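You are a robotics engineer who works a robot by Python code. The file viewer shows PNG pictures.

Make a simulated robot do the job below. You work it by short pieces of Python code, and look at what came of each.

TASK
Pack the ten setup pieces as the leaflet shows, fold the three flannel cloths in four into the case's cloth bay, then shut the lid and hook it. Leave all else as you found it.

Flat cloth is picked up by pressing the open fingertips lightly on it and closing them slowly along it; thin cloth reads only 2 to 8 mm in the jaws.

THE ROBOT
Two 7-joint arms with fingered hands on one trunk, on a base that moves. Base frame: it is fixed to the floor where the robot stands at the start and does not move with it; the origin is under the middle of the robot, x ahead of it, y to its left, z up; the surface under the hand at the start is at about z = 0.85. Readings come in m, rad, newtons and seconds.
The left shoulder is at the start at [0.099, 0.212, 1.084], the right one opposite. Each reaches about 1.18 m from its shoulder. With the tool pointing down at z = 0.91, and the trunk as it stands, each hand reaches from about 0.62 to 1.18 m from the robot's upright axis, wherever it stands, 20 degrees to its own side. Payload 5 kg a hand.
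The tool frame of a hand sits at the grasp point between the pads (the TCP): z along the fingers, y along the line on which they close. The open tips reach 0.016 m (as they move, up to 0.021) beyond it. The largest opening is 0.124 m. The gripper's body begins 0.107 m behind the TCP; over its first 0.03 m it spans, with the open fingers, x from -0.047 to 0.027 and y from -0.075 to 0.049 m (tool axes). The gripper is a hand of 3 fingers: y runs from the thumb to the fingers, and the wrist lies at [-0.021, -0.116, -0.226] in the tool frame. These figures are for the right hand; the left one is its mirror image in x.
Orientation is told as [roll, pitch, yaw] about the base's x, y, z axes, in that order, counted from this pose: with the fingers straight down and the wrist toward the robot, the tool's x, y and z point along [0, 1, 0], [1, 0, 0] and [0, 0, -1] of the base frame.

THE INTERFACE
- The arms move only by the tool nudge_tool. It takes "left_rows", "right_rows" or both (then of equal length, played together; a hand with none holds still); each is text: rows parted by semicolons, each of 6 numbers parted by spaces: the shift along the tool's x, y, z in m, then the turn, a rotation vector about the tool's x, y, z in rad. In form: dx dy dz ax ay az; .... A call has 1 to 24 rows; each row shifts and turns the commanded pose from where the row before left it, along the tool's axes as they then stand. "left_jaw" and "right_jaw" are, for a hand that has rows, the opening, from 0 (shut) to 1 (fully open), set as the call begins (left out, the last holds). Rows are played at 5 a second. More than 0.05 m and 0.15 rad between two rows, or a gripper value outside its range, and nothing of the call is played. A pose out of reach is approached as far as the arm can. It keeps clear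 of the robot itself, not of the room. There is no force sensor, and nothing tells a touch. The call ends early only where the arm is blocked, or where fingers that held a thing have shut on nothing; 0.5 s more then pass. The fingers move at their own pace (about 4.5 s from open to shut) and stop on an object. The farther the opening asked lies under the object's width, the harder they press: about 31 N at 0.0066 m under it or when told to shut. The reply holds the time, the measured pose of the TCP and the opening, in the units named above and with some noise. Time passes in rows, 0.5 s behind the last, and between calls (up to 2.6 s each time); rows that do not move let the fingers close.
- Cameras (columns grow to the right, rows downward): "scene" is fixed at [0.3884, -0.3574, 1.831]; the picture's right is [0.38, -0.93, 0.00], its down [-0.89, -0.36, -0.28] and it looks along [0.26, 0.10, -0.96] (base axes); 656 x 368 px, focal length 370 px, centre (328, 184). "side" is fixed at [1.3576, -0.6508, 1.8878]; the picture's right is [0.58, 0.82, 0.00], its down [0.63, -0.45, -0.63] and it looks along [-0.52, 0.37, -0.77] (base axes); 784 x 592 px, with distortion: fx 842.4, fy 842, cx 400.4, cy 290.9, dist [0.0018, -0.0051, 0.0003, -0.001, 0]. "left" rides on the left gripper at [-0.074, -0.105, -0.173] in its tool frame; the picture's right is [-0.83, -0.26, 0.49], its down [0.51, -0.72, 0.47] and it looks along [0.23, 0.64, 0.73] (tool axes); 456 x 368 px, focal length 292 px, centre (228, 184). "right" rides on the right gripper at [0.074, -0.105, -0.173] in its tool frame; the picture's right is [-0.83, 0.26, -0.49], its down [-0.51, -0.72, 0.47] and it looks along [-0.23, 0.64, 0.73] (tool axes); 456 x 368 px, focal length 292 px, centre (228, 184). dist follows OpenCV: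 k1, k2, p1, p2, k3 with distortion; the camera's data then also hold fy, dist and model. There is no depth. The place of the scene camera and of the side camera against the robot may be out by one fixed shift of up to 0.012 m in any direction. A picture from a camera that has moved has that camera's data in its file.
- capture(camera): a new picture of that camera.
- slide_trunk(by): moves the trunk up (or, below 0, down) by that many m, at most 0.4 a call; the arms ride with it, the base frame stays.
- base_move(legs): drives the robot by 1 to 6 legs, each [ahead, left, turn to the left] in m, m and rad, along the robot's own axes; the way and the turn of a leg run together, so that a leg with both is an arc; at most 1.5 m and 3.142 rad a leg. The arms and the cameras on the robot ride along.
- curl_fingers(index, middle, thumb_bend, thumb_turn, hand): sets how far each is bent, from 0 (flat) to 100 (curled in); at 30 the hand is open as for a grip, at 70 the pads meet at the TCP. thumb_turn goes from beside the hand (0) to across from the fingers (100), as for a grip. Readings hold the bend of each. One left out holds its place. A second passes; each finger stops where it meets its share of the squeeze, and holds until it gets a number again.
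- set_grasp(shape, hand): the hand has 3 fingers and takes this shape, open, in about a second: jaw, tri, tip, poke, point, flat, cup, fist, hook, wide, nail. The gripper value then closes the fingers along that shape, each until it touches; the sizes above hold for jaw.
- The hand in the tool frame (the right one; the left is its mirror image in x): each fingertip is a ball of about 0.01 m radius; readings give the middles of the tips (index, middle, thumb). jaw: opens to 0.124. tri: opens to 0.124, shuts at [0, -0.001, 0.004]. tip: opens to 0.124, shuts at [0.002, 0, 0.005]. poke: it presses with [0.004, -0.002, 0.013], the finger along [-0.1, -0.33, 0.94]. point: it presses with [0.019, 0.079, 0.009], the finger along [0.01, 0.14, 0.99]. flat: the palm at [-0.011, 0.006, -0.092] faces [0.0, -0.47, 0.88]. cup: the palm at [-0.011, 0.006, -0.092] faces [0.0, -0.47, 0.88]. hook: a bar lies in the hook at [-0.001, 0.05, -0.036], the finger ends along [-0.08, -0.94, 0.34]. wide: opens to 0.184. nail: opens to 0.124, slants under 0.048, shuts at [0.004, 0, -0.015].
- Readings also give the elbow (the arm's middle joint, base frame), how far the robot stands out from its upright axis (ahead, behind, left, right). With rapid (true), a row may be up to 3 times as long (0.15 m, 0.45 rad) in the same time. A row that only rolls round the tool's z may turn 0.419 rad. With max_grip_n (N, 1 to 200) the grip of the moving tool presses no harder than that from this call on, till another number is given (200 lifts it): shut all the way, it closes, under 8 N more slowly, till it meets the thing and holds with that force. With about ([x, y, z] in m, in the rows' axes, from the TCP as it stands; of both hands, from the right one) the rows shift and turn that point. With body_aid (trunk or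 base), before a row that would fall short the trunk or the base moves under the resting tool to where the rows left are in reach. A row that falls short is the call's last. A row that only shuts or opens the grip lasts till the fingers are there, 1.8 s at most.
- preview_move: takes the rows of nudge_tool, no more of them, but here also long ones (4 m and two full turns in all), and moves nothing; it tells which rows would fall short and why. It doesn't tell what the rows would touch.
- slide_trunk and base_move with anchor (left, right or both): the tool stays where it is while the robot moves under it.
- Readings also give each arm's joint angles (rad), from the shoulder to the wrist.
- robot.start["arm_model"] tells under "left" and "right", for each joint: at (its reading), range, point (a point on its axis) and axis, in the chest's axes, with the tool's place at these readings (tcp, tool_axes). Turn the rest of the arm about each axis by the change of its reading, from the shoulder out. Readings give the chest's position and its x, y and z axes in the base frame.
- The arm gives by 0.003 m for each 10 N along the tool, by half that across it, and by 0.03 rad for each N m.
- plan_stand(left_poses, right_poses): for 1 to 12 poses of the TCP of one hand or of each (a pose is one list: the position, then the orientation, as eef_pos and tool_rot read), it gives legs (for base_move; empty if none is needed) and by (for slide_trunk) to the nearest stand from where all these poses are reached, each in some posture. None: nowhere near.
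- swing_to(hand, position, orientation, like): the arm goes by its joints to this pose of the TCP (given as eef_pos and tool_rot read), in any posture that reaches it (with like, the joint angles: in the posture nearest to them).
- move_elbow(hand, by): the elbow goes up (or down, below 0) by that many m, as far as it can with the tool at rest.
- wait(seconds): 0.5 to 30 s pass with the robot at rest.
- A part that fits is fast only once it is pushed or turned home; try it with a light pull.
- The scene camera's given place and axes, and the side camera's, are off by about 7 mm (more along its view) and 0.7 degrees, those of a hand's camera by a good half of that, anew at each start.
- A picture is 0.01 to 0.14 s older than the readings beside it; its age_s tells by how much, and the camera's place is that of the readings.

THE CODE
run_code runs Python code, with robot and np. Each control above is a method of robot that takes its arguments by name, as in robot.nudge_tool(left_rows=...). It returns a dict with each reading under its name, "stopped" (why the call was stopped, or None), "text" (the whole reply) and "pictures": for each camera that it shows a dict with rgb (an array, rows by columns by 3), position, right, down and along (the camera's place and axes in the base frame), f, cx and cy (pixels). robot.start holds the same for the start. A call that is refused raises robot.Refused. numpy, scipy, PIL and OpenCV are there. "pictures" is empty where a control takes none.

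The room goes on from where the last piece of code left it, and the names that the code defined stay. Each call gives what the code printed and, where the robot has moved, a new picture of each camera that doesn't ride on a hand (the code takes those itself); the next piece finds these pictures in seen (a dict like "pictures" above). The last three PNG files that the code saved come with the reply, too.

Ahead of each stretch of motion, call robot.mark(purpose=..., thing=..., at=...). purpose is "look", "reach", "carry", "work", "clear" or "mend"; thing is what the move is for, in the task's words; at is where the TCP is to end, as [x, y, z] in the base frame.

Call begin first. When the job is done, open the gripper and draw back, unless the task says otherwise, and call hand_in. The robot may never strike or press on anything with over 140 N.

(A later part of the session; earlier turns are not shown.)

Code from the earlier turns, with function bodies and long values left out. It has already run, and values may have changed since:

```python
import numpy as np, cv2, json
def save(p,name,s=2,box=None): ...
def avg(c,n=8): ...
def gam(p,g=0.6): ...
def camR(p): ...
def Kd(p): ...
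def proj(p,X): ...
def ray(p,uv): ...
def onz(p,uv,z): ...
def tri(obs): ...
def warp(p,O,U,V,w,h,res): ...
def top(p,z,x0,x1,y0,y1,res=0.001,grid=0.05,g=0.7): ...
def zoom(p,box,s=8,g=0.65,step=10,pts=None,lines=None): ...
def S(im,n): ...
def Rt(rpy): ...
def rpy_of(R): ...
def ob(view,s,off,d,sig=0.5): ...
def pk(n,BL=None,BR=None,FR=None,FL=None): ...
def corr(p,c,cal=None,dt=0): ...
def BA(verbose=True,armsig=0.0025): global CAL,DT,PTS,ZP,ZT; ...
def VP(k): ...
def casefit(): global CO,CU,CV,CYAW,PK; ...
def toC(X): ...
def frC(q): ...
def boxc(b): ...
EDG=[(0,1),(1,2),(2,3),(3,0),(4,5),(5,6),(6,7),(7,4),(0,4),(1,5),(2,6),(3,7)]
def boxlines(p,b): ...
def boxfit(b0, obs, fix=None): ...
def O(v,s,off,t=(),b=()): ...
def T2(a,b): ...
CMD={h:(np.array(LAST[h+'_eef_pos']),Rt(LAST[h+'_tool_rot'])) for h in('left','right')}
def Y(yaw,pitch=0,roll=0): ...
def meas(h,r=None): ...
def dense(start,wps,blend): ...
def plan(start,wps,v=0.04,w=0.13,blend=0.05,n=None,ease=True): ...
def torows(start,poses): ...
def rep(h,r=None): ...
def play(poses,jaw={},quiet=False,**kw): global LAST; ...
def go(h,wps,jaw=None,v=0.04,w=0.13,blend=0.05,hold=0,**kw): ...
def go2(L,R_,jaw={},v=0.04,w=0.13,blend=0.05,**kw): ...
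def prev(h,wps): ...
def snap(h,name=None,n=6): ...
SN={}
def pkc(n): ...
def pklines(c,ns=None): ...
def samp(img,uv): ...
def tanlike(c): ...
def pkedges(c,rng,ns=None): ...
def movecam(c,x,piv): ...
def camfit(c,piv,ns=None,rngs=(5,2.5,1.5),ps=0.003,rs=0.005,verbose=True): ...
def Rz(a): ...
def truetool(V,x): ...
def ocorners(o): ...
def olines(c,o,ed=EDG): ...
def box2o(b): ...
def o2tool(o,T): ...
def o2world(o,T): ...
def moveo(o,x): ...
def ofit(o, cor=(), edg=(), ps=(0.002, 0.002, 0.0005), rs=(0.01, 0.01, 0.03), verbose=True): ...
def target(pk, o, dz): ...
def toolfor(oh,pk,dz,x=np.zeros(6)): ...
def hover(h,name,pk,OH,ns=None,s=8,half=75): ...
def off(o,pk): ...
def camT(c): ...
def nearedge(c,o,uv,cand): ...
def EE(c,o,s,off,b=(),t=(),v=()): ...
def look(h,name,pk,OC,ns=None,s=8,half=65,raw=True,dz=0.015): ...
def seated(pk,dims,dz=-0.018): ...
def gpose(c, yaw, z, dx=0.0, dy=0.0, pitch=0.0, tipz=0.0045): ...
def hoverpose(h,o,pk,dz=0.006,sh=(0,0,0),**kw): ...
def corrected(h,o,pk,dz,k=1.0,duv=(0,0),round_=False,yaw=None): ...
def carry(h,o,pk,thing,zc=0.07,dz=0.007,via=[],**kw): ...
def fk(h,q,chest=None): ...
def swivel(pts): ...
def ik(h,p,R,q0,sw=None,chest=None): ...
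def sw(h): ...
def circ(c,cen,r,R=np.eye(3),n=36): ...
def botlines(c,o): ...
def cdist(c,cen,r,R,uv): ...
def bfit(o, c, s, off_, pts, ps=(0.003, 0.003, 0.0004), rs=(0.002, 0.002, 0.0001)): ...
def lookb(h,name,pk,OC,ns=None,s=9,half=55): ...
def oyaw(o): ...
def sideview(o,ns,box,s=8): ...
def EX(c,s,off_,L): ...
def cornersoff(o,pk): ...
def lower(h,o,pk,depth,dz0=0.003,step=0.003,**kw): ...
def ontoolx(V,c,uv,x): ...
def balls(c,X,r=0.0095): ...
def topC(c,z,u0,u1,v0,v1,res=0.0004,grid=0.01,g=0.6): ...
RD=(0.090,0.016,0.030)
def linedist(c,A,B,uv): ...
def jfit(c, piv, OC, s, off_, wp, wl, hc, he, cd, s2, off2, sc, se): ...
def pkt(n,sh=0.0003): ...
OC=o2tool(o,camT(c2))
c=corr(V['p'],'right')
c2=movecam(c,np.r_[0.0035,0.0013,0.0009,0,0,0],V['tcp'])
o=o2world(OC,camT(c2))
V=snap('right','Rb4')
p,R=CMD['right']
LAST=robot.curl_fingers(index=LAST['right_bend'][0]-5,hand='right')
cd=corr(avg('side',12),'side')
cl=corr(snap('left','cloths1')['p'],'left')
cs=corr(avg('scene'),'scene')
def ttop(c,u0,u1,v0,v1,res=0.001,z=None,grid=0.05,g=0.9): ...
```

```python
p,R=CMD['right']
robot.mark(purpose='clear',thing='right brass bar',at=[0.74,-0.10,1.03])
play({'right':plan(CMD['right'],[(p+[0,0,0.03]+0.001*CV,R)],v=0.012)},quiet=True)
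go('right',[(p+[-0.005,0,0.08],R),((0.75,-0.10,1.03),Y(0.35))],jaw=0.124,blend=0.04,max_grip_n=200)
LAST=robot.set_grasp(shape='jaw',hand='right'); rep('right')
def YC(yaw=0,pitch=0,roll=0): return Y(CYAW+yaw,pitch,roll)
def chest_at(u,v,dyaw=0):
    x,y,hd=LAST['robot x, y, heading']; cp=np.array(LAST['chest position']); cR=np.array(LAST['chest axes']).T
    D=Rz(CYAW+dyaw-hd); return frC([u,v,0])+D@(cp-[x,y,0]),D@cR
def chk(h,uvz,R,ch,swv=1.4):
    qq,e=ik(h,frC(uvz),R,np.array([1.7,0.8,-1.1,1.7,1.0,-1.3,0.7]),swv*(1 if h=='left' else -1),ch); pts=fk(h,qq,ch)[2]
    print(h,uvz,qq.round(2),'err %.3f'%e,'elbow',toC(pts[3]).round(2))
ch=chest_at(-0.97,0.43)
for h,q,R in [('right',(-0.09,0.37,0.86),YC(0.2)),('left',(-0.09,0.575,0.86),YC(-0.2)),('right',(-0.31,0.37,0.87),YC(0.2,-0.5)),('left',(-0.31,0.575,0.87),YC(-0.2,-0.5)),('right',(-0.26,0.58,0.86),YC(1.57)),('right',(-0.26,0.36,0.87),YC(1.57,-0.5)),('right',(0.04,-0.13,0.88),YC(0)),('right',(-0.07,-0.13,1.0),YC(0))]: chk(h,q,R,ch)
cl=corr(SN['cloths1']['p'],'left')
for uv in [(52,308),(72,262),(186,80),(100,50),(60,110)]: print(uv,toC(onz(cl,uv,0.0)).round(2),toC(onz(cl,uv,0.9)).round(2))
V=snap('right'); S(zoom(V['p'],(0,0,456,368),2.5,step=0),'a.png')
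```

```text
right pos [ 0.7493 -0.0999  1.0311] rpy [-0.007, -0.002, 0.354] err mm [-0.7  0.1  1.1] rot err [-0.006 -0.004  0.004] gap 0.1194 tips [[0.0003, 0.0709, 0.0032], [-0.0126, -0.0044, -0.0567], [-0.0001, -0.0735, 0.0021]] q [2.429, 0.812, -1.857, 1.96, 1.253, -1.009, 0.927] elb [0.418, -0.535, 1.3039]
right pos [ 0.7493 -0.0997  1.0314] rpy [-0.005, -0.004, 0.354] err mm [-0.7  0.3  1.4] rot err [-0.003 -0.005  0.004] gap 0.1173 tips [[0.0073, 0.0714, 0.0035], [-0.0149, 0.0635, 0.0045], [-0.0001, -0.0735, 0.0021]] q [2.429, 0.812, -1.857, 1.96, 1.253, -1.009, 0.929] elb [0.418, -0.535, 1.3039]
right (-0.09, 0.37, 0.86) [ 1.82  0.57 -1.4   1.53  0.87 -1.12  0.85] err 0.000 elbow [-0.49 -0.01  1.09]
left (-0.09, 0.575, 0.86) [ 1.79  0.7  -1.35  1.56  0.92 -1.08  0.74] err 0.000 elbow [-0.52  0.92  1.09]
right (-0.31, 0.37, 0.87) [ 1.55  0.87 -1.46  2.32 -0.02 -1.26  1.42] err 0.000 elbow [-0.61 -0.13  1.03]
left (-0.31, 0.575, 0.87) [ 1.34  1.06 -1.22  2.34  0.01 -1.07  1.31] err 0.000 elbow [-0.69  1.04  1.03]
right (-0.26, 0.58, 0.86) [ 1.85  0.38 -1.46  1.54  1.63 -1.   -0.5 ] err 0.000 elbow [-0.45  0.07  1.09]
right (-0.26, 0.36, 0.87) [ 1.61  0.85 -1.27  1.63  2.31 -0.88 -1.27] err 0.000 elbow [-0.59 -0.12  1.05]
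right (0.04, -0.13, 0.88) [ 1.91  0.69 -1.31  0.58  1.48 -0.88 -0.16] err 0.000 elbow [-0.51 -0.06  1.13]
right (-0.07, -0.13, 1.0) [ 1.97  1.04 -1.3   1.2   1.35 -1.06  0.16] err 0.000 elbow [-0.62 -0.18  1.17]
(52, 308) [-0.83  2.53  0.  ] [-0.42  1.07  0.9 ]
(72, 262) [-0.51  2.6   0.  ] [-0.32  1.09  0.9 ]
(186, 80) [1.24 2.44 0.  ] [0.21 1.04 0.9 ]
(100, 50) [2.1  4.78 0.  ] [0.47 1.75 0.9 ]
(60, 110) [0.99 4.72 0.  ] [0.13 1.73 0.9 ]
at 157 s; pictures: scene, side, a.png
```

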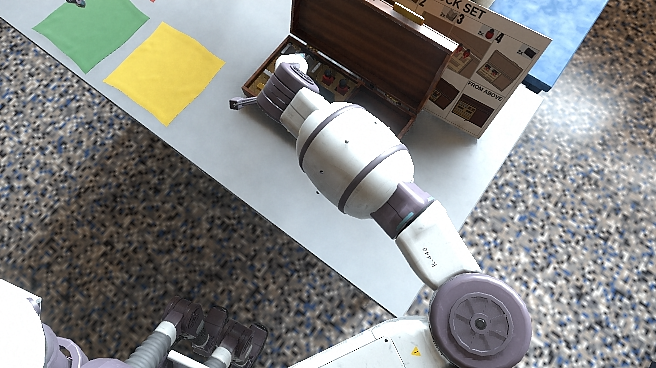

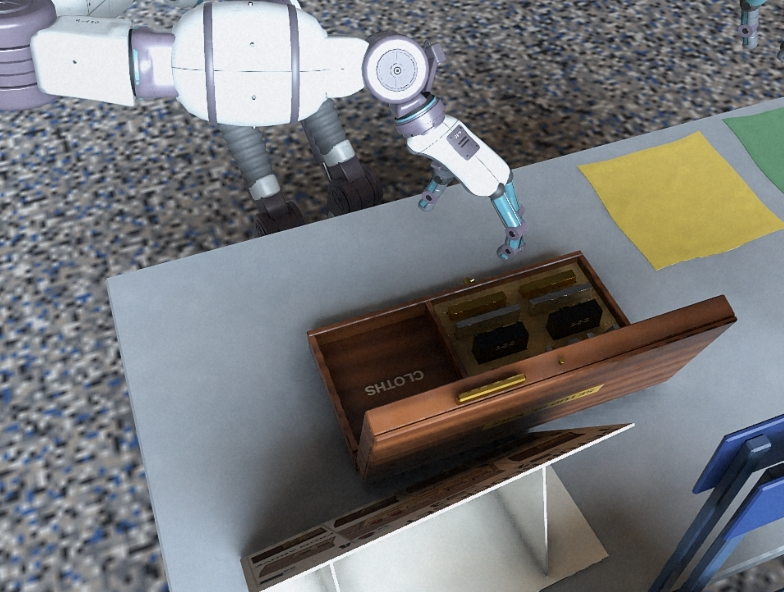

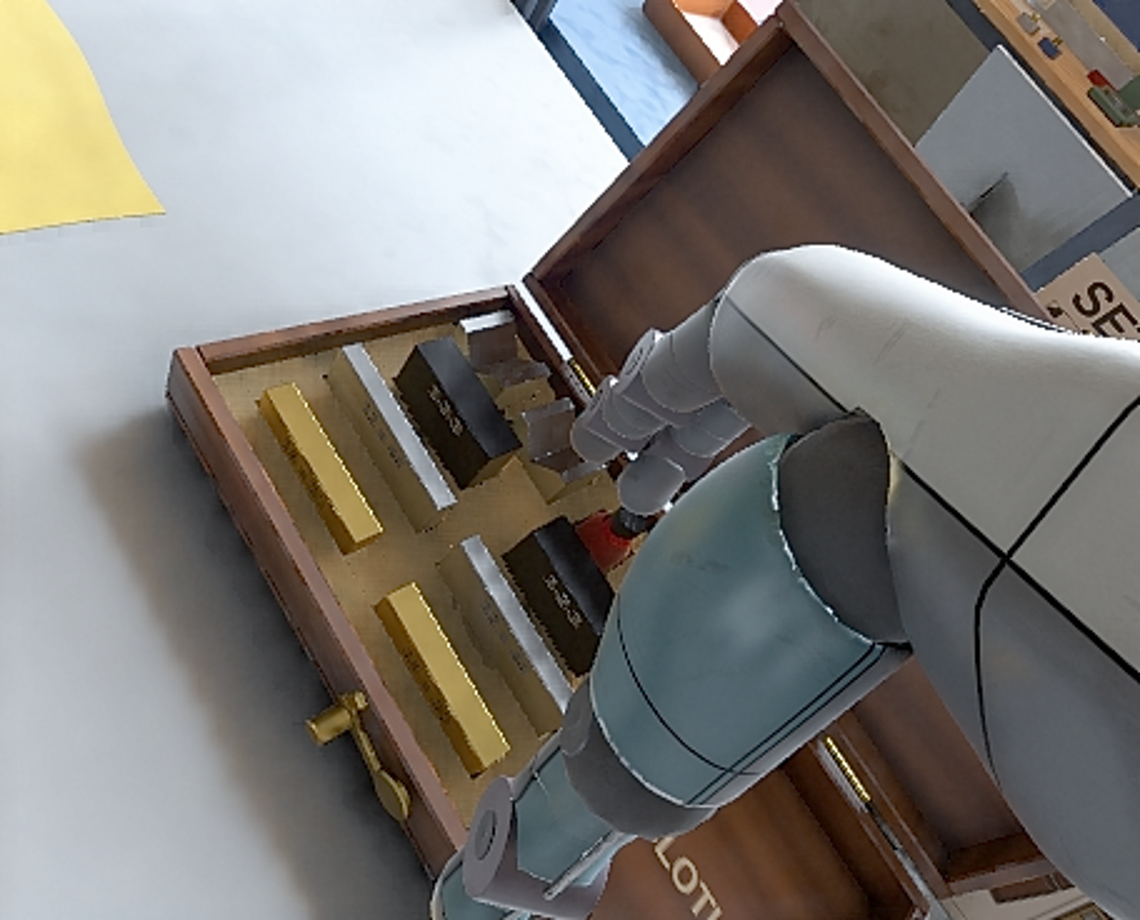

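```python
print({k:(v if not isinstance(v,(dict,)) else '...') for k,v in LAST.items() if k not in ('pictures','text')})
sc=avg('scene',4); sd=avg('side',4)
S(sc['rgb'],'sc.png'); S(sd['rgb'],'sd.png')
```

```text
{'stopped': None, 'time': 157.0, 'left_eef_pos': [0.7786, 0.4505, 1.1215], 'left_tool_rot': [-0.002, 0.0, 0.501], 'left_finger_gap': 0.0327, 'left_shape': 'jaw', 'left_bend': [60.0, 60.0, 59.0, 100.0], 'left_fingertips': [[-0.0081, 0.0251, 0.0053], [0.0156, 0.0251, 0.0053], [-0.0006, -0.0275, 0.0029]], 'left_joint angles': [1.918, 1.11, -1.016, 1.772, 0.99, -1.653, 0.997], 'left_elbow': [0.319, 0.6267, 1.174], 'right_eef_pos': [0.7493, -0.0997, 1.0314], 'right_tool_rot': [-0.005, -0.004, 0.354], 'right_finger_gap': 0.1173, 'right_shape': 'jaw', 'right_bend': [31.0, 35.0, 30.0, 97.0], 'right_fingertips': [[0.0073, 0.0714, 0.0035], [-0.0149, 0.0635, 0.0045], [-0.0001, -0.0735, 0.0021]], 'right_joint angles': [2.429, 0.812, -1.857, 1.96, 1.253, -1.009, 0.929], 'right_elbow': [0.418, -0.535, 1.3039], 'trunk travel left (down, up)': [-0.392, 0.171], 'robot x, y, heading': [0.0043, 0.0016, 0.0], 'stands out': [0.85, 0.27, 0.72, 0.62], 'chest position': [0.0625, -0.0001, 1.2081], 'chest axes': [[0.8645, 0.0001, -0.5026], [-0.0001, 1.0, 0.0], [0.5026, 0.0, 0.8645]]}
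at 157 s; pictures: sc.png, sd.png
```

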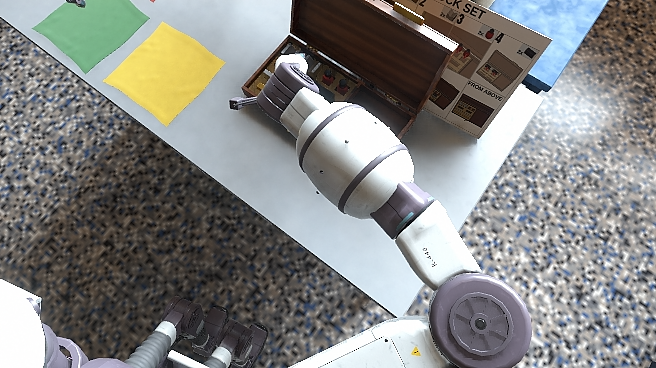

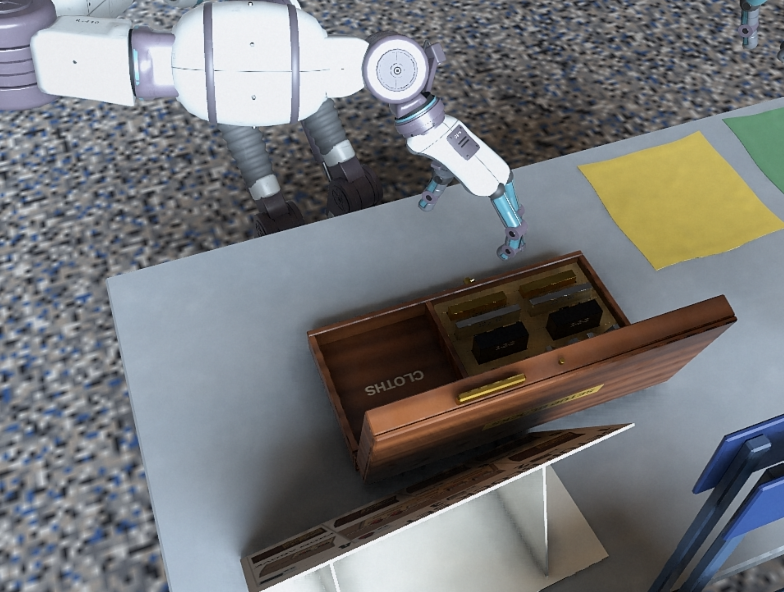

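```python
def leg_to(u,v,dyaw=0):
    x,y,hd=LAST['robot x, y, heading']; T=frC([u,v,0]); th=CYAW+dyaw-hd
    d=(Rz(-hd)@(T-[x,y,0]))[:2]
    if abs(th)<1e-4: return [float(d[0]),float(d[1]),0.0]
    V=np.array([[np.sin(th),-(1-np.cos(th))],[1-np.cos(th),np.sin(th)]])/th
    a=np.linalg.solve(V,d); return [round(float(a[0]),4),round(float(a[1]),4),round(float(th),4)]
print(leg_to(-0.97,0.43))
ch=chest_at(-0.97,0.43)
for h,v,yw in(('left',0.58,-0.1),('right',0.365,0.1)):
    chk(h,(-0.085,v,0.86),YC(yw),ch); chk(h,(-0.2,v,0.98),YC(yw,-0.2),ch); chk(h,(-0.305,v,0.865),YC(yw,-0.5),ch); chk(h,(-0.305,v,0.865),YC(yw,-0.7),ch)
chk('right',(-0.26,0.47,0.86),YC(1.57),ch); chk('right',(-0.26,0.47,1.05),YC(1.57),ch)
chk('right',(-0.07,-0.13,1.05),YC(0),ch); chk('right',(0.05,-0.13,0.88),YC(0,0),ch); chk('right',(0.05,-0.13,0.88),YC(0,0.4),ch)
c=corr(sc,'scene'); c2=corr(sd,'side')
S(ttop(c,-0.40,0.05,0.28,0.98,0.001),'a.png'); S(ttop(c2,-0.40,0.05,0.28,0.78,0.0007),'b.png')
```

```text
[-0.0561, 0.5073, -0.2493]
left (-0.085, 0.58, 0.86) [ 1.79  0.69 -1.36  1.56  0.87 -1.12  0.84] err 0.000 elbow [-0.52  0.92  1.09]
left (-0.2, 0.58, 0.98) [ 1.83  0.9  -1.29  2.05  0.73 -1.26  1.08] err 0.000 elbow [-0.58  0.99  1.12]
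left (-0.305, 0.58, 0.865) [ 1.38  1.03 -1.28  2.34 -0.03 -1.19  1.39] err 0.000 elbow [-0.68  1.03  1.02]
left (-0.305, 0.58, 0.865) [ 1.26  1.03 -1.28  2.33 -0.37 -1.15  1.51] err 0.000 elbow [-0.7   1.03  1.  ]
right (-0.085, 0.365, 0.86) [ 1.82  0.56 -1.4   1.53  0.83 -1.17  0.95] err 0.000 elbow [-0.48 -0.01  1.09]
right (-0.2, 0.365, 0.98) [ 1.88  0.74 -1.35  2.02  0.68 -1.36  1.19] err 0.000 elbow [-0.52 -0.08  1.12]
right (-0.305, 0.365, 0.865) [ 1.57  0.83 -1.5   2.3  -0.04 -1.38  1.48] err 0.000 elbow [-0.59 -0.11  1.02]
right (-0.305, 0.365, 0.865) [ 1.49  0.84 -1.54  2.3  -0.36 -1.37  1.57] err 0.000 elbow [-0.61 -0.11  1.  ]
right (-0.26, 0.47, 0.86) [ 1.81  0.57 -1.41  1.64  1.69 -1.04 -0.61] err 0.000 elbow [-0.49 -0.01  1.09]
right (-0.26, 0.47, 1.05) [ 2.05  0.57 -1.34  1.66  1.85 -1.2  -0.51] err 0.000 elbow [-0.47 -0.01  1.19]
right (-0.07, -0.13, 1.05) [ 2.08  1.04 -1.36  1.19  1.39 -1.11  0.16] err 0.000 elbow [-0.62 -0.18  1.2 ]
right (0.05, -0.13, 0.88) [ 1.93  0.64 -1.33  0.47  1.52 -0.88 -0.23] err 0.000 elbow [-0.49 -0.04  1.14]
right (0.05, -0.13, 0.88) [ 2.06  0.44 -2.13  0.16  2.2  -1.1  -0.32] err 0.045 elbow [-0.45  0.04  1.16]
at 157 s; pictures: a.png, b.png
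```

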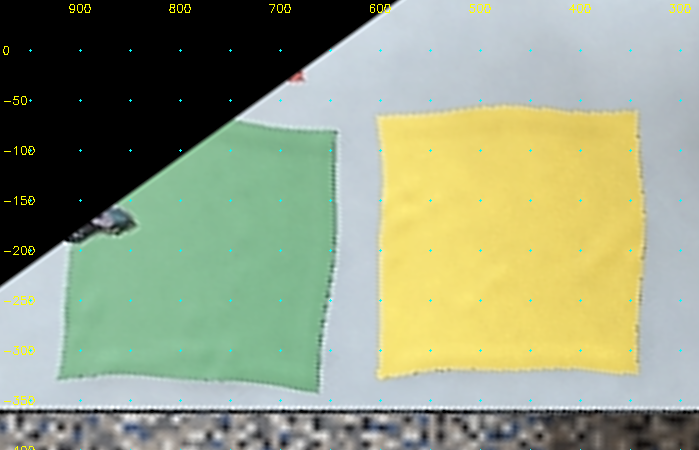

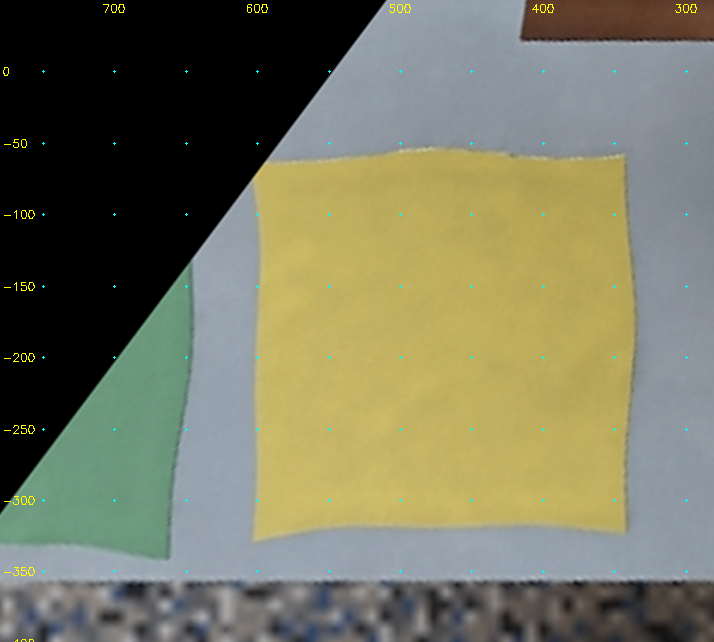

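```python
print([j['range'] for j in robot.start['arm_model']['right']['joints']] if 'joints' in robot.start['arm_model']['right'] else robot.start['arm_model']['right'])
for st in((-0.96,0.36),):
    ch=chest_at(*st); print(st)
    for h,v,yw in(('left',0.58,-0.1),('right',0.365,0.1)):
        chk(h,(-0.085,v,0.86),YC(yw),ch); chk(h,(-0.2,v,0.98),YC(yw,-0.2),ch); chk(h,(-0.305,v,0.865),YC(yw,-0.5),ch); chk(h,(-0.305,v,0.865),YC(yw,-0.7),ch)
    chk('right',(-0.26,0.47,0.86),YC(1.57),ch); chk('right',(-0.26,0.47,1.05),YC(1.57),ch); chk('right',(-0.26,0.58,0.86),YC(1.57),ch)
    chk('right',(-0.07,-0.13,1.05),YC(0),ch); chk('right',(0.05,-0.13,0.88),YC(0,0),ch); chk('right',(0.05,-0.13,0.88),YC(0,0.4),ch)
```

```text
{'at': [0.57596, 1.48458, 0.49847, 1.97013, 1.4303, -1.41372, 0.35936], 'range': [[-1.15192, 2.96706], [-0.40143, 2.56563], [-2.56563, 2.56563], [0.03491, 2.51327], [-2.86234, 2.86234], [-2.00713, 2.00713], [-3.00197, 3.00197]], 'point': [[0.02, -0.128, 0.0], [0.02, -0.2117, 0.0], [0.0267, -0.3547, -0.0104], [0.0596, -0.6898, -0.003], [0.1273, -0.674, 0.1251], [0.2538, -0.5691, 0.3764], [0.3064, -0.5691, 0.3602]], 'axis': [[0.0, -1.0, 0.0], [-0.8386, 0.0, -0.5447], [0.0469, -0.9963, -0.0722], [-0.8776, -0.0756, 0.4734], [0.4213, 0.3495, 0.8369], [0.1036, -0.9353, 0.3384], [0.9558, -0.0005, -0.294]], 'slides': [False, False, False, False, False, False, False], 'tcp': [0.4799, -0.5479, 0.2616], 'tool_axes': [[-0.0002, 1.0, -0.0024], [0.81, 0.0016, 0.5864], [0.5864, -0.0018, -0.81]]}
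(-0.96, 0.36)
left (-0.085, 0.58, 0.86) [ 1.76  0.8  -1.31  1.59  0.91 -1.09  0.76] err 0.000 elbow [-0.54  0.89  1.09]
left (-0.2, 0.58, 0.98) [ 1.77  1.04 -1.22  2.07  0.78 -1.19  0.99] err 0.000 elbow [-0.62  0.97  1.12]
left (-0.305, 0.58, 0.865) [ 1.09  1.15 -0.97  2.35  0.01 -1.04  1.29] err 0.000 elbow [-0.75  1.    1.02]
left (-0.305, 0.58, 0.865) [ 0.93  1.14 -0.91  2.35 -0.36 -0.97  1.46] err 0.000 elbow [-0.78  0.99  1.  ]
right (-0.085, 0.365, 0.86) [ 1.84  0.45 -1.43  1.51  0.79 -1.22  1.04] err 0.000 elbow [-0.45 -0.03  1.09]
right (-0.2, 0.365, 0.98) [ 1.9   0.6  -1.39  2.    0.65 -1.44  1.27] err 0.000 elbow [-0.48 -0.09  1.12]
right (-0.305, 0.365, 0.865) [ 1.65  0.66 -1.6   2.27 -0.04 -1.52  1.55] err 0.000 elbow [-0.52 -0.12  1.03]
right (-0.305, 0.365, 0.865) [ 1.59  0.67 -1.67  2.27 -0.34 -1.53  1.61] err 0.000 elbow [-0.54 -0.12  1.  ]
right (-0.26, 0.47, 0.86) [ 1.83  0.46 -1.44  1.62  1.63 -1.01 -0.51] err 0.000 elbow [-0.45 -0.03  1.09]
right (-0.26, 0.47, 1.05) [ 2.06  0.45 -1.35  1.63  1.8  -1.18 -0.42] err 0.000 elbow [-0.44 -0.03  1.19]
right (-0.26, 0.58, 0.86) [ 1.86  0.25 -1.48  1.48  1.59 -0.98 -0.43] err 0.000 elbow [-0.42  0.06  1.09]
right (-0.07, -0.13, 1.05) [ 2.06  1.04 -1.34  1.35  1.31 -1.14  0.33] err 0.000 elbow [-0.61 -0.25  1.2 ]
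right (0.05, -0.13, 0.88) [ 1.88  0.72 -1.31  0.8   1.33 -0.9   0.07] err 0.000 elbow [-0.51 -0.14  1.13]
right (0.05, -0.13, 0.88) [ 2.05  0.38 -1.91  0.16  1.97 -1.17 -0.25] err 0.025 elbow [-0.43 -0.    1.16]
at 157 s; pictures: none, as the robot has not moved
```

```python
robot.mark(purpose='reach',thing='yellow flannel cloth',at=[float(x) for x in frC([-0.085,0.365,0.86])])
lg=leg_to(-0.96,0.37); print(lg)
LAST=robot.base_move(legs=[lg]); print(LAST['text'])
for h in('left','right'): CMD[h]=meas(h); rep(h); print(toC(meas(h)[0]), sw(h))
print(toC([*LAST['robot x, y, heading'][:2],0]))
VL=snap('left','y0L'); VR=snap('right','y0R')
S(np.hstack([VL['p']['rgb'],VR['p']['rgb']]),'h.png')
```

```text
[-0.0536, 0.4464, -0.2493]
time: 161.4
left_eef_pos: [0.8656, 0.6984, 1.1211]
left_tool_rot: [-0.002, 0.0, 0.256]
left_finger_gap: 0.0327
left_shape: jaw
left_bend: [60.0, 60.0, 59.0, 100.0]
left_fingertips: [[-0.0081, 0.0251, 0.0053], [0.0156, 0.0251, 0.0053], [-0.0006, -0.0275, 0.0029]]
left_joint angles: [1.918, 1.112, -1.014, 1.772, 0.99, -1.653, 0.997]
left_elbow: [0.4629, 0.9802, 1.1739]
right_eef_pos: [0.7038, 0.1718, 1.0314]
right_tool_rot: [-0.007, -0.004, 0.108]
right_finger_gap: 0.1215
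right_shape: jaw
right_bend: [31.0, 30.0, 30.0, 97.0]
right_fingertips: [[0.0083, 0.0712, 0.0039], [-0.0162, 0.0715, 0.0047], [-0.0001, -0.0735, 0.0021]]
right_joint angles: [2.429, 0.812, -1.857, 1.962, 1.251, -1.009, 0.929]
right_elbow: [0.2759, -0.171, 1.3041]
trunk travel left (down, up): [-0.393, 0.171]
robot x, y, heading: [-0.0027, 0.4514, -0.247]
stands out: [0.85, 0.27, 0.72, 0.62]
chest position: [0.0618, 0.4355, 1.2079]
chest axes: [[0.8385, -0.2105, -0.5026], [0.2429, 0.97, -0.0011], [0.4877, -0.1212, 0.8645]]
left pos [0.8656 0.6984 1.1211] rpy [-0.002, 0.0, 0.256] err mm [0. 0. 0.] rot err [0. 0. 0.] gap 0.0327 tips [[-0.0081, 0.0251, 0.0053], [0.0156, 0.0251, 0.0053], [-0.0006, -0.0275, 0.0029]] q [1.918, 1.112, -1.014, 1.772, 0.99, -1.653, 0.997] elb [0.4629, 0.9802, 1.1739]
[-0.18883825  0.82268677  1.1211    ] 1.2399292129789687
right pos [0.7038 0.1718 1.0314] rpy [-0.007, -0.004, 0.108] err mm [0. 0. 0.] rot err [0. 0. 0.] gap 0.1215 tips [[0.0083, 0.0712, 0.0039], [-0.0162, 0.0715, 0.0047], [-0.0001, -0.0735, 0.0021]] q [2.429, 0.812, -1.857, 1.962, 1.251, -1.009, 0.929] elb [0.2759, -0.171, 1.3041]
[-0.21569075  0.27244524  1.0314    ] -1.777631300872815
[-0.96933753  0.36906275  0.        ]
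at 161 s; pictures: scene, side, h.png
```

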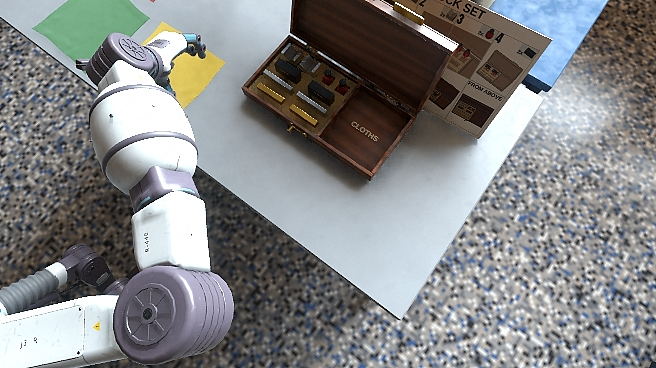

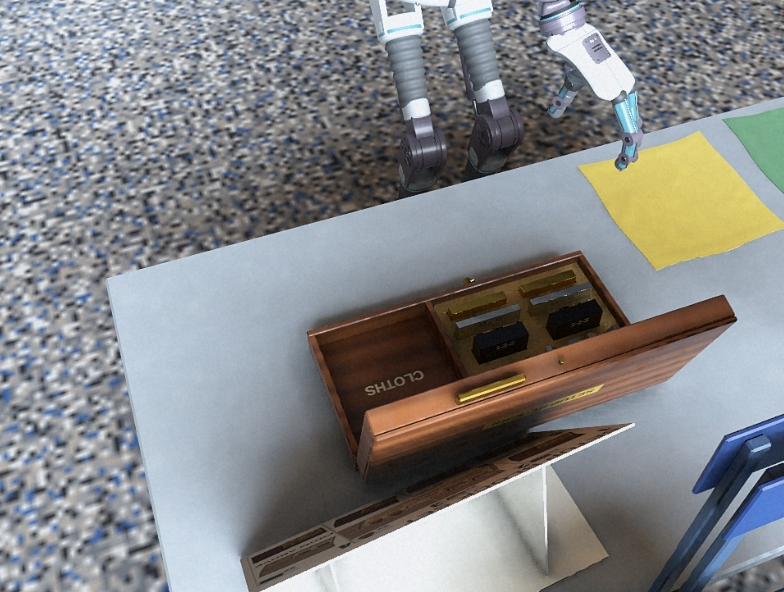

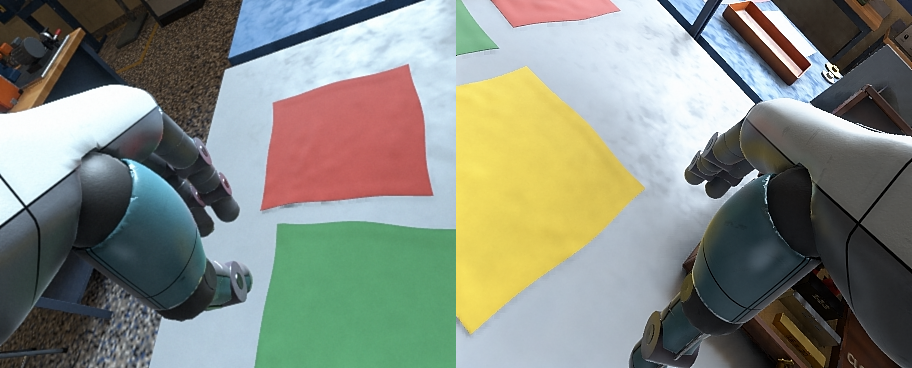

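```python
cR=corr(VR['p'],'right'); cL=corr(VL['p'],'left')
S(ttop(cR,-0.40,0.05,0.28,0.78,0.0007),'a.png'); S(ttop(cL,-0.25,0.30,0.58,1.02,0.0008),'b.png')
def colmask(rgb,col):
    import cv2
    hsv=cv2.cvtColor(np.clip(rgb,0,255).astype(np.uint8),cv2.COLOR_RGB2HSV).astype(int)
    H,Sa,Vv=hsv[...,0],hsv[...,1],hsv[...,2]
    if col=='y': return (H>18)&(H<35)&(Sa>70)&(Vv>50)
    if col=='g': return (H>50)&(H<80)&(Sa>45)&(Vv>40)
    if col=='r': return ((H<8)|(H>172))&(Sa>80)&(Vv>50)
for nm,cc,px in(('yBR',cR,(188.5,186.5)),('yBL',cR,(70.5,66)),('yFR',cR,(14,335)),('gBL',cL,(277,223.5)),('rFL',cL,(261.5,209)),('rFR',cL,(433.5,195)),('rBL',cL,(273,101.5)),('rBR',cL,(408.5,64))):
    print(nm,toC(onz(cc,px,ZT+0.001)).round(4))
```

```text
yBR [-0.0613  0.345   0.848 ]
yBL [-0.0662  0.603   0.848 ]
yFR [-0.3253  0.3402  0.848 ]
gBL [-0.0651  0.9037  0.848 ]
rFL [-0.0362  0.9368  0.848 ]
rFR [-0.0287  0.6778  0.848 ]
rBL [0.2267 0.9441 0.848 ]
rBR [0.2342 0.6845 0.848 ]
at 161 s; pictures: a.png, b.png
```

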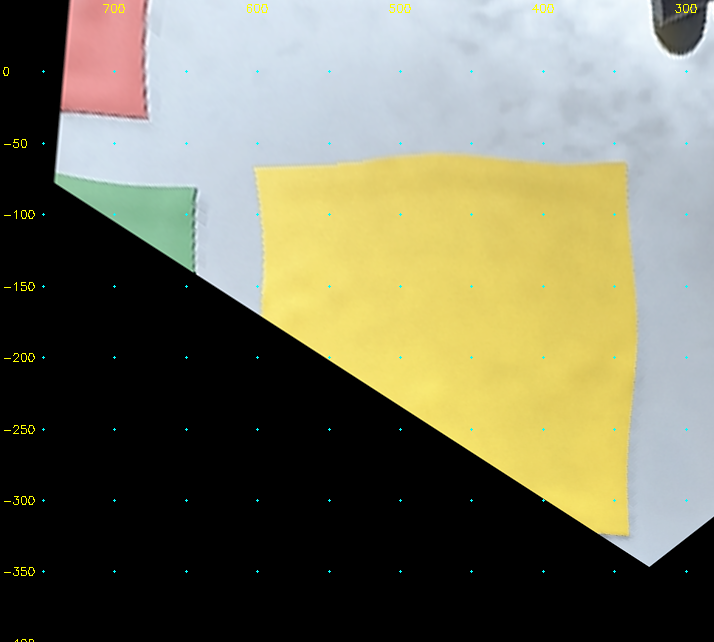

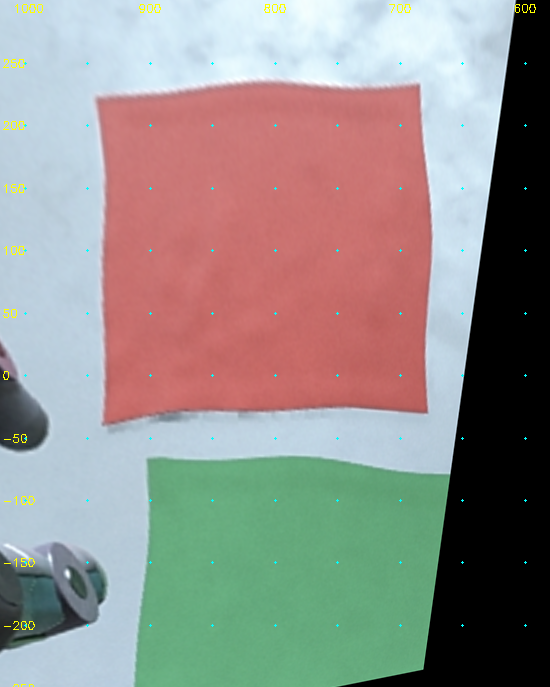

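```python
def PC(u,v,z): return frC([u,v,z])
GL=np.array([-0.096,0.579]); GR=np.array([-0.093,0.366]); PT=-0.04
robot.mark(purpose='reach',thing='yellow flannel cloth, far corners',at=[float(x) for x in PC(*GR,0.861)])
L=[(PC(GL[0]-0.01,GL[1]+0.03,0.95),YC(-0.05,PT)),(PC(*GL,0.872),YC(-0.1,PT))]
R_=[(PC(GR[0]-0.01,GR[1]-0.015,0.93),YC(0.12,PT)),(PC(*GR,0.872),YC(0.1,PT))]
print(prev('left',L)); print(prev('right',R_))
```

```text
every row is in reach
left fingertips at the last pose, as now bent (base frame): [[0.916, 0.421, 0.868], [0.925, 0.444, 0.868], [0.871, 0.447, 0.868]]
every row is in reach
right fingertips at the last pose, as now bent (base frame): [[0.917, 0.228, 0.871], [0.914, 0.205, 0.87], [0.773, 0.242, 0.867]]
at 161 s; pictures: scene, side
```

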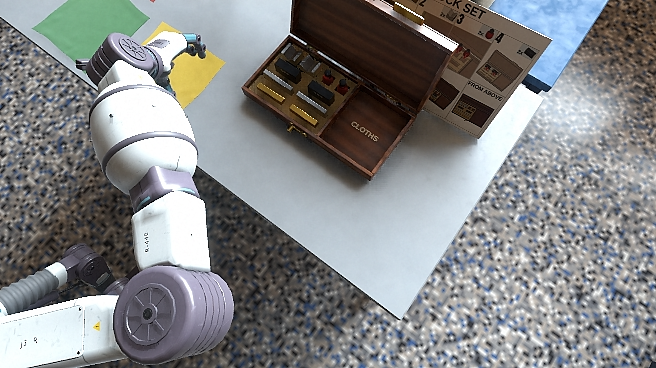

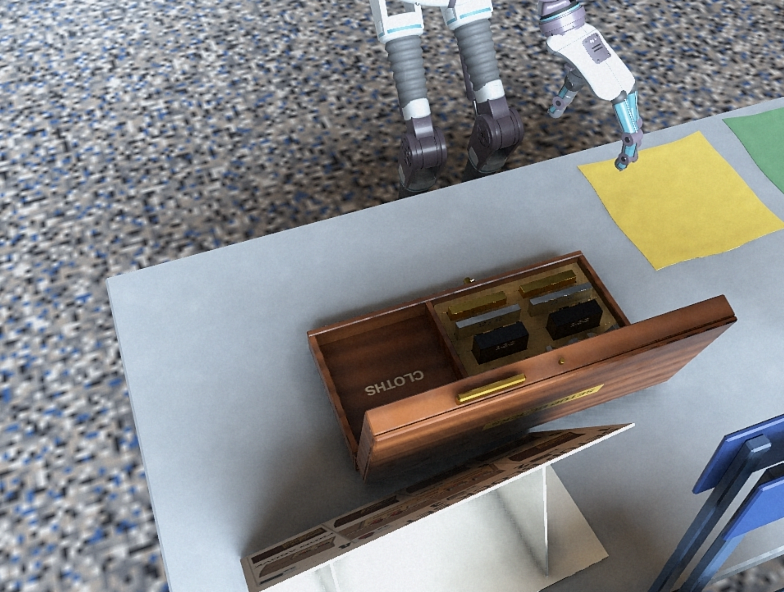

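```python
go2(L,R_,jaw={'left':0.038,'right':0.038},v=0.032)
def both(name):
    a=snap('left',name+'L'); b=snap('right',name+'R')
    S(np.hstack([a['p']['rgb'],b['p']['rgb']]),'h.png'); return a,b
def tipsC(h):
    p,R=meas(h); return np.array([toC(p+R@np.array(t)) for t in LAST[h+'_fingertips']])
VL,VR=both('y1')
for h in('left','right'): print(h,tipsC(h).round(4).tolist(),sw(h))
```

```text
left pos [0.8957 0.4382 0.8722] rpy [0.002, -0.037, -0.345] err mm [ 0.3 -1.1  0.2] rot err [0.003 0.002 0.004] gap 0.0378 tips [[-0.0091, 0.0283, 0.0053], [0.016, 0.0297, 0.0057], [0.0006, -0.0301, 0.0029]] q [1.672, 0.789, -1.182, 1.648, 0.827, -1.148, 0.764] elb [0.531, 0.86, 1.0609]
right pos [0.8449 0.231  0.8717] rpy [0.0, -0.04, -0.145] err mm [-0.9 -1.2 -0.3] rot err [ 0.    -0.     0.004] gap 0.0381 tips [[0.0075, 0.0272, 0.005], [-0.0155, 0.0289, 0.0049], [0.0002, -0.0298, 0.0035]] q [2.18, 0.468, -1.911, 1.578, 0.951, -0.97, 1.302] elb [0.4099, -0.063, 1.2219]
left [[-0.068, 0.5662, 0.8679], [-0.0642, 0.591, 0.8676], [-0.1252, 0.5814, 0.8682]] 1.3069110029438507
right [[-0.0671, 0.3749, 0.8678], [-0.063, 0.3522, 0.868], [-0.1231, 0.3617, 0.867]] -1.8444510749791136
at 164 s; pictures: scene, side, h.png
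```

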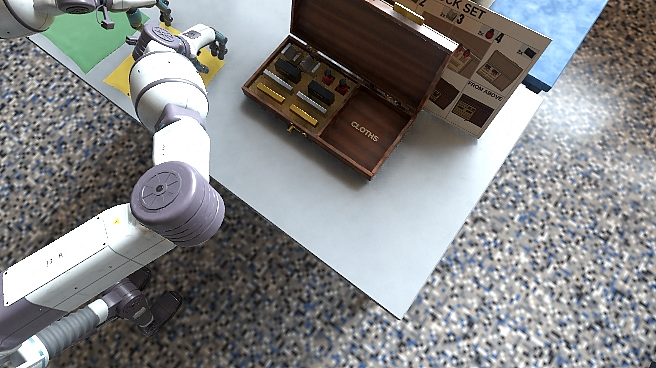

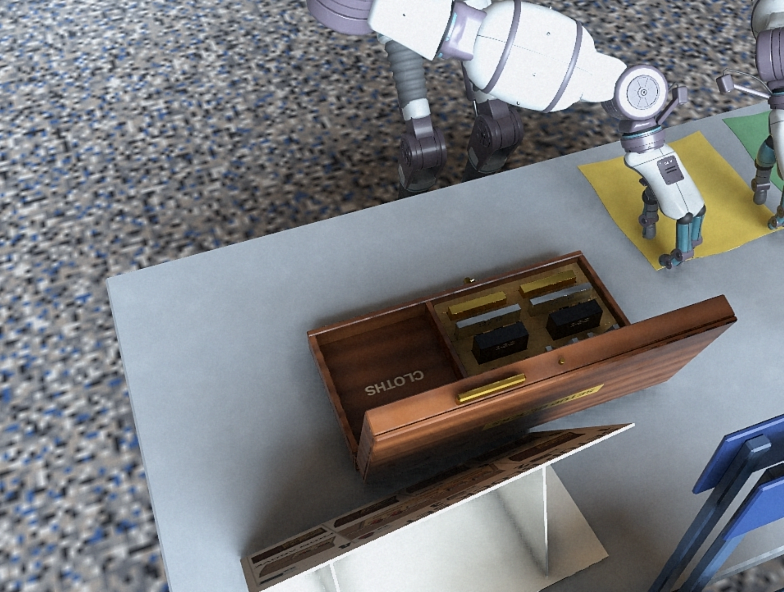

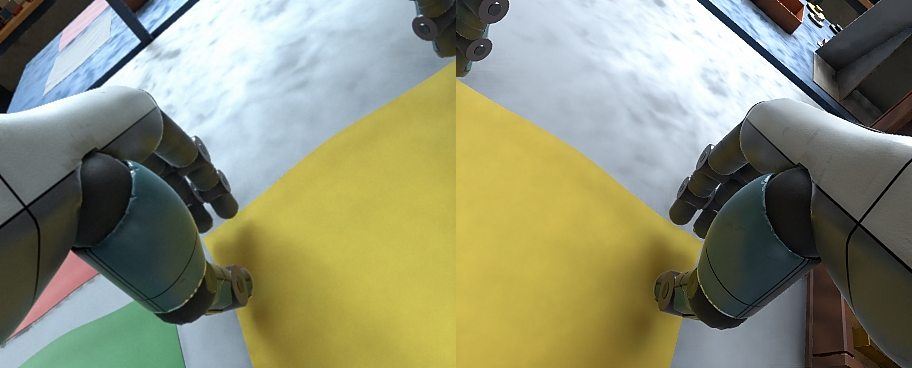

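```python
GL=np.array([-0.100,0.579]); GR=np.array([-0.096,0.366])
go2([(PC(*GL,0.8612),YC(-0.1,PT))],[(PC(*GR,0.8600),YC(0.1,PT))],v=0.005)
VL,VR=both('y2')
for h in('left','right'): print(h,tipsC(h).round(4).tolist(),sw(h))
```

```text
left pos [0.8909 0.4394 0.8653] rpy [0.0, -0.035, -0.346] err mm [-0.7 -0.9  4.1] rot err [0.002 0.005 0.003] gap 0.0384 tips [[-0.0091, 0.0283, 0.0053], [0.016, 0.0297, 0.0057], [0.0008, -0.0279, 0.0031]] q [1.658, 0.792, -1.182, 1.655, 0.819, -1.143, 0.77] elb [0.5281, 0.8618, 1.057]
right pos [0.8419 0.2317 0.8642] rpy [0.0, -0.038, -0.145] err mm [-1.  -1.2  4.2] rot err [0.    0.002 0.004] gap 0.0378 tips [[0.0075, 0.0272, 0.005], [-0.0155, 0.0289, 0.0049], [-0.0004, -0.0272, 0.0032]] q [2.166, 0.469, -1.909, 1.58, 0.937, -0.969, 1.309] elb [0.4101, -0.0641, 1.2159]
left [[-0.073, 0.5661, 0.861], [-0.0691, 0.591, 0.8606], [-0.128, 0.5814, 0.8612]] 1.30821876356626
right [[-0.0702, 0.3749, 0.8602], [-0.0661, 0.3522, 0.8604], [-0.1235, 0.3614, 0.86]] -1.8394839498275943
at 166 s; pictures: scene, side, h.png
```

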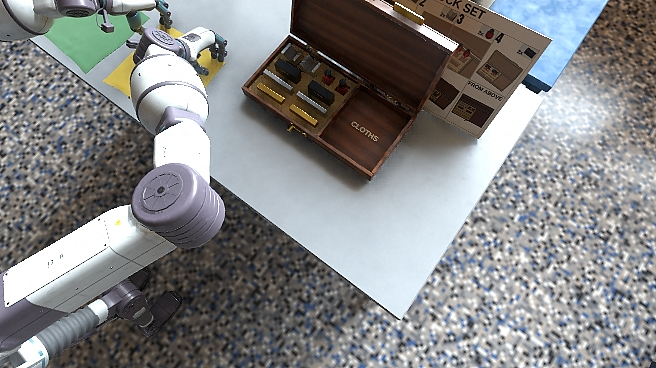

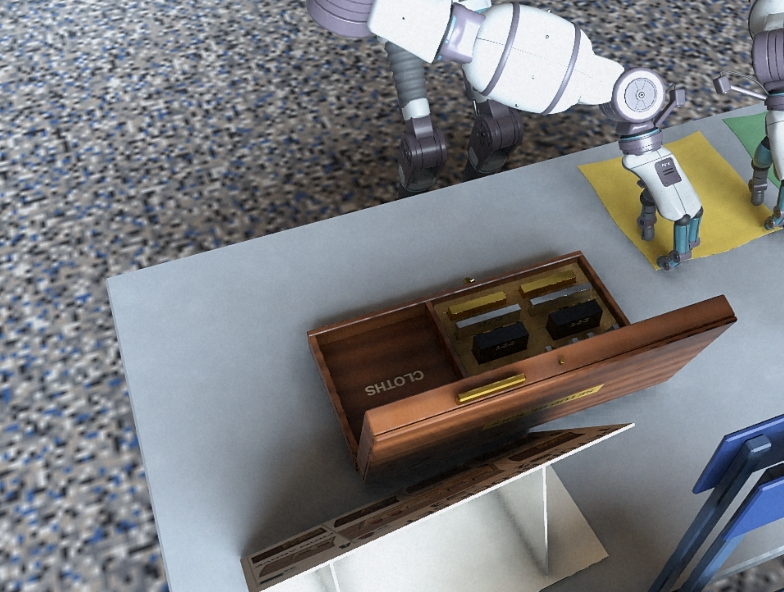

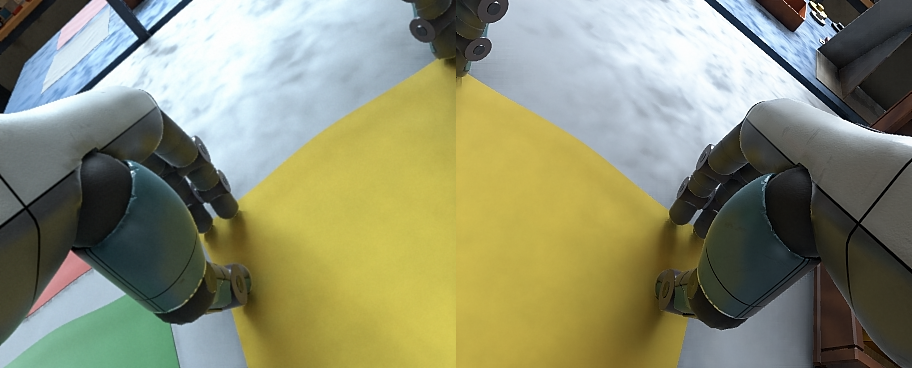

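```python
robot.mark(purpose='work',thing='yellow flannel cloth: pinch the far corners',at=[float(x) for x in PC(*GR,0.8625)])
pl=(PC(*GL,0.8635),YC(-0.1,PT)); pr=(PC(*GR,0.8624),YC(0.1,PT))
play({'left':[pl]*8,'right':[pr]*8},{'left':0,'right':0})
VL,VR=both('y3')
for h in('left','right'): print(h,tipsC(h).round(4).tolist(),sw(h),LAST[h+'_bend'])
S(np.hstack([np.array(zoom(VL['p'],(150,160,300,310),s=4,step=50)),np.array(zoom(VR['p'],(156,160,306,310),s=4,step=50))]),'z.png')
```

```text
left pos [0.8906 0.4386 0.8658] rpy [0.0, -0.037, -0.346] err mm [-1.  -1.7  2.3] rot err [0.001 0.003 0.003] gap 0.0 tips [[-0.0093, 0.0039, 0.0051], [0.0163, 0.0029, 0.0048], [0.0003, -0.0116, 0.0042]] q [1.658, 0.792, -1.18, 1.656, 0.817, -1.145, 0.771] elb [0.5281, 0.8618, 1.057]
right pos [0.8421 0.2322 0.8644] rpy [0.0, -0.04, -0.145] err mm [-0.8 -0.7  2. ] rot err [ 0.    -0.     0.004] gap 0.0 tips [[0.0093, 0.0045, 0.0061], [-0.0151, 0.0018, 0.0055], [0.0003, -0.0098, 0.0049]] q [2.166, 0.469, -1.909, 1.581, 0.935, -0.97, 1.311] elb [0.4099, -0.0629, 1.2162]
left [[-0.0973, 0.5674, 0.8608], [-0.0959, 0.593, 0.8611], [-0.1119, 0.5785, 0.8612]] 1.3068214688101945 [70.0, 71.0, 70.0, 100.0]
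right [[-0.0928, 0.3748, 0.8585], [-0.093, 0.3503, 0.859], [-0.1061, 0.3644, 0.8591]] -1.839324947798275 [70.0, 71.0, 70.0, 100.0]
at 169 s; pictures: scene, side, h.png, z.png
```

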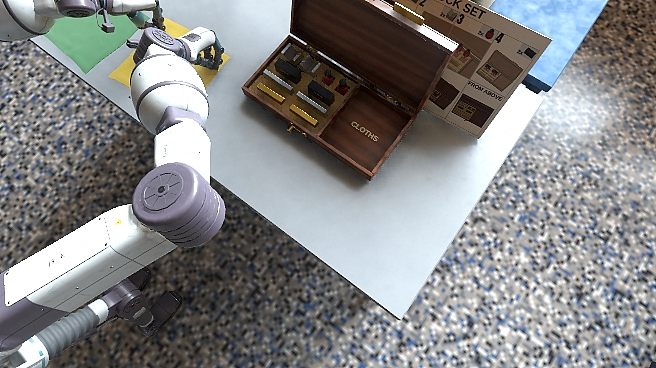

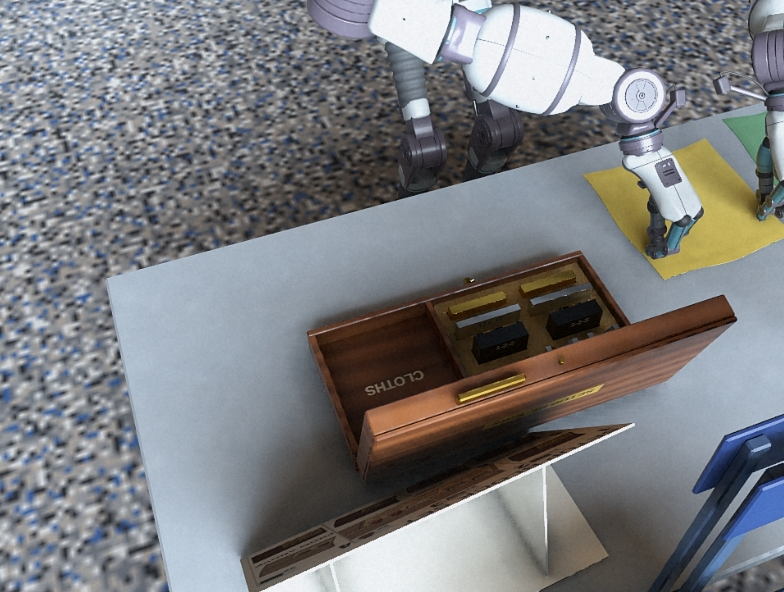

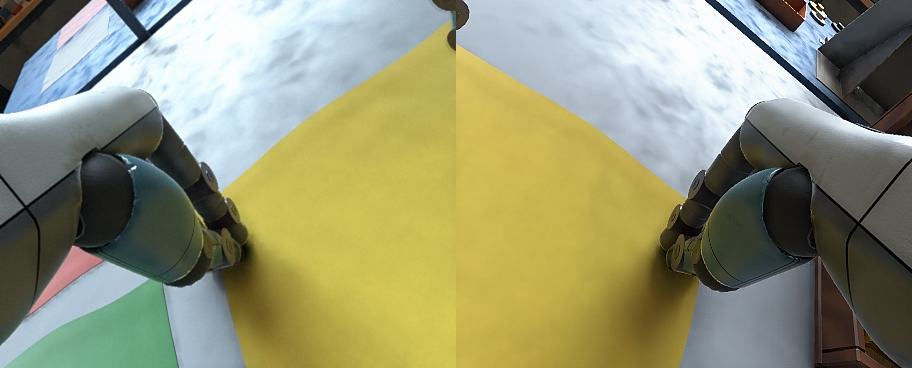

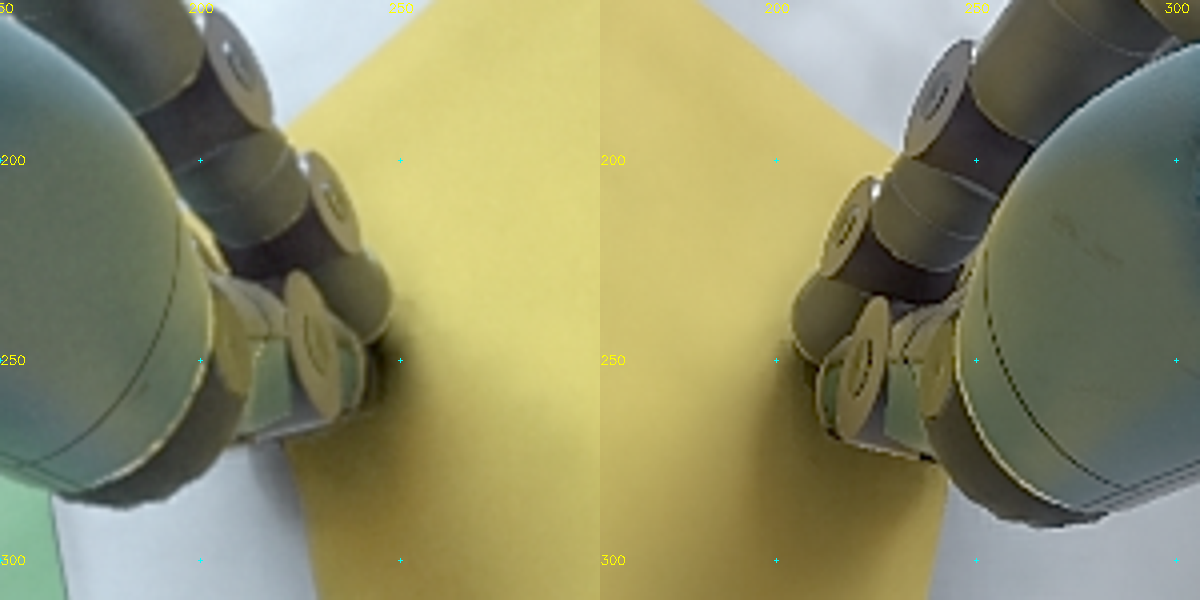

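```python
sd=avg('side',8); c2=corr(sd,'side')
S(zoom(sd,(600,130,784,300),s=6,step=50,g=0.8),'a.png')
cR=corr(VR['p'],'right'); cL=corr(VL['p'],'left')
S(np.hstack([np.array(ttop(cL,-0.22,0.02,0.34,0.66,0.0005)),np.array(ttop(cR,-0.22,0.02,0.30,0.62,0.0005))]),'b.png')
S(ttop(c2,-0.40,0.05,0.28,0.78,0.0007),'c.png')
```

```text
at 169 s; pictures: a.png, b.png, c.png
```

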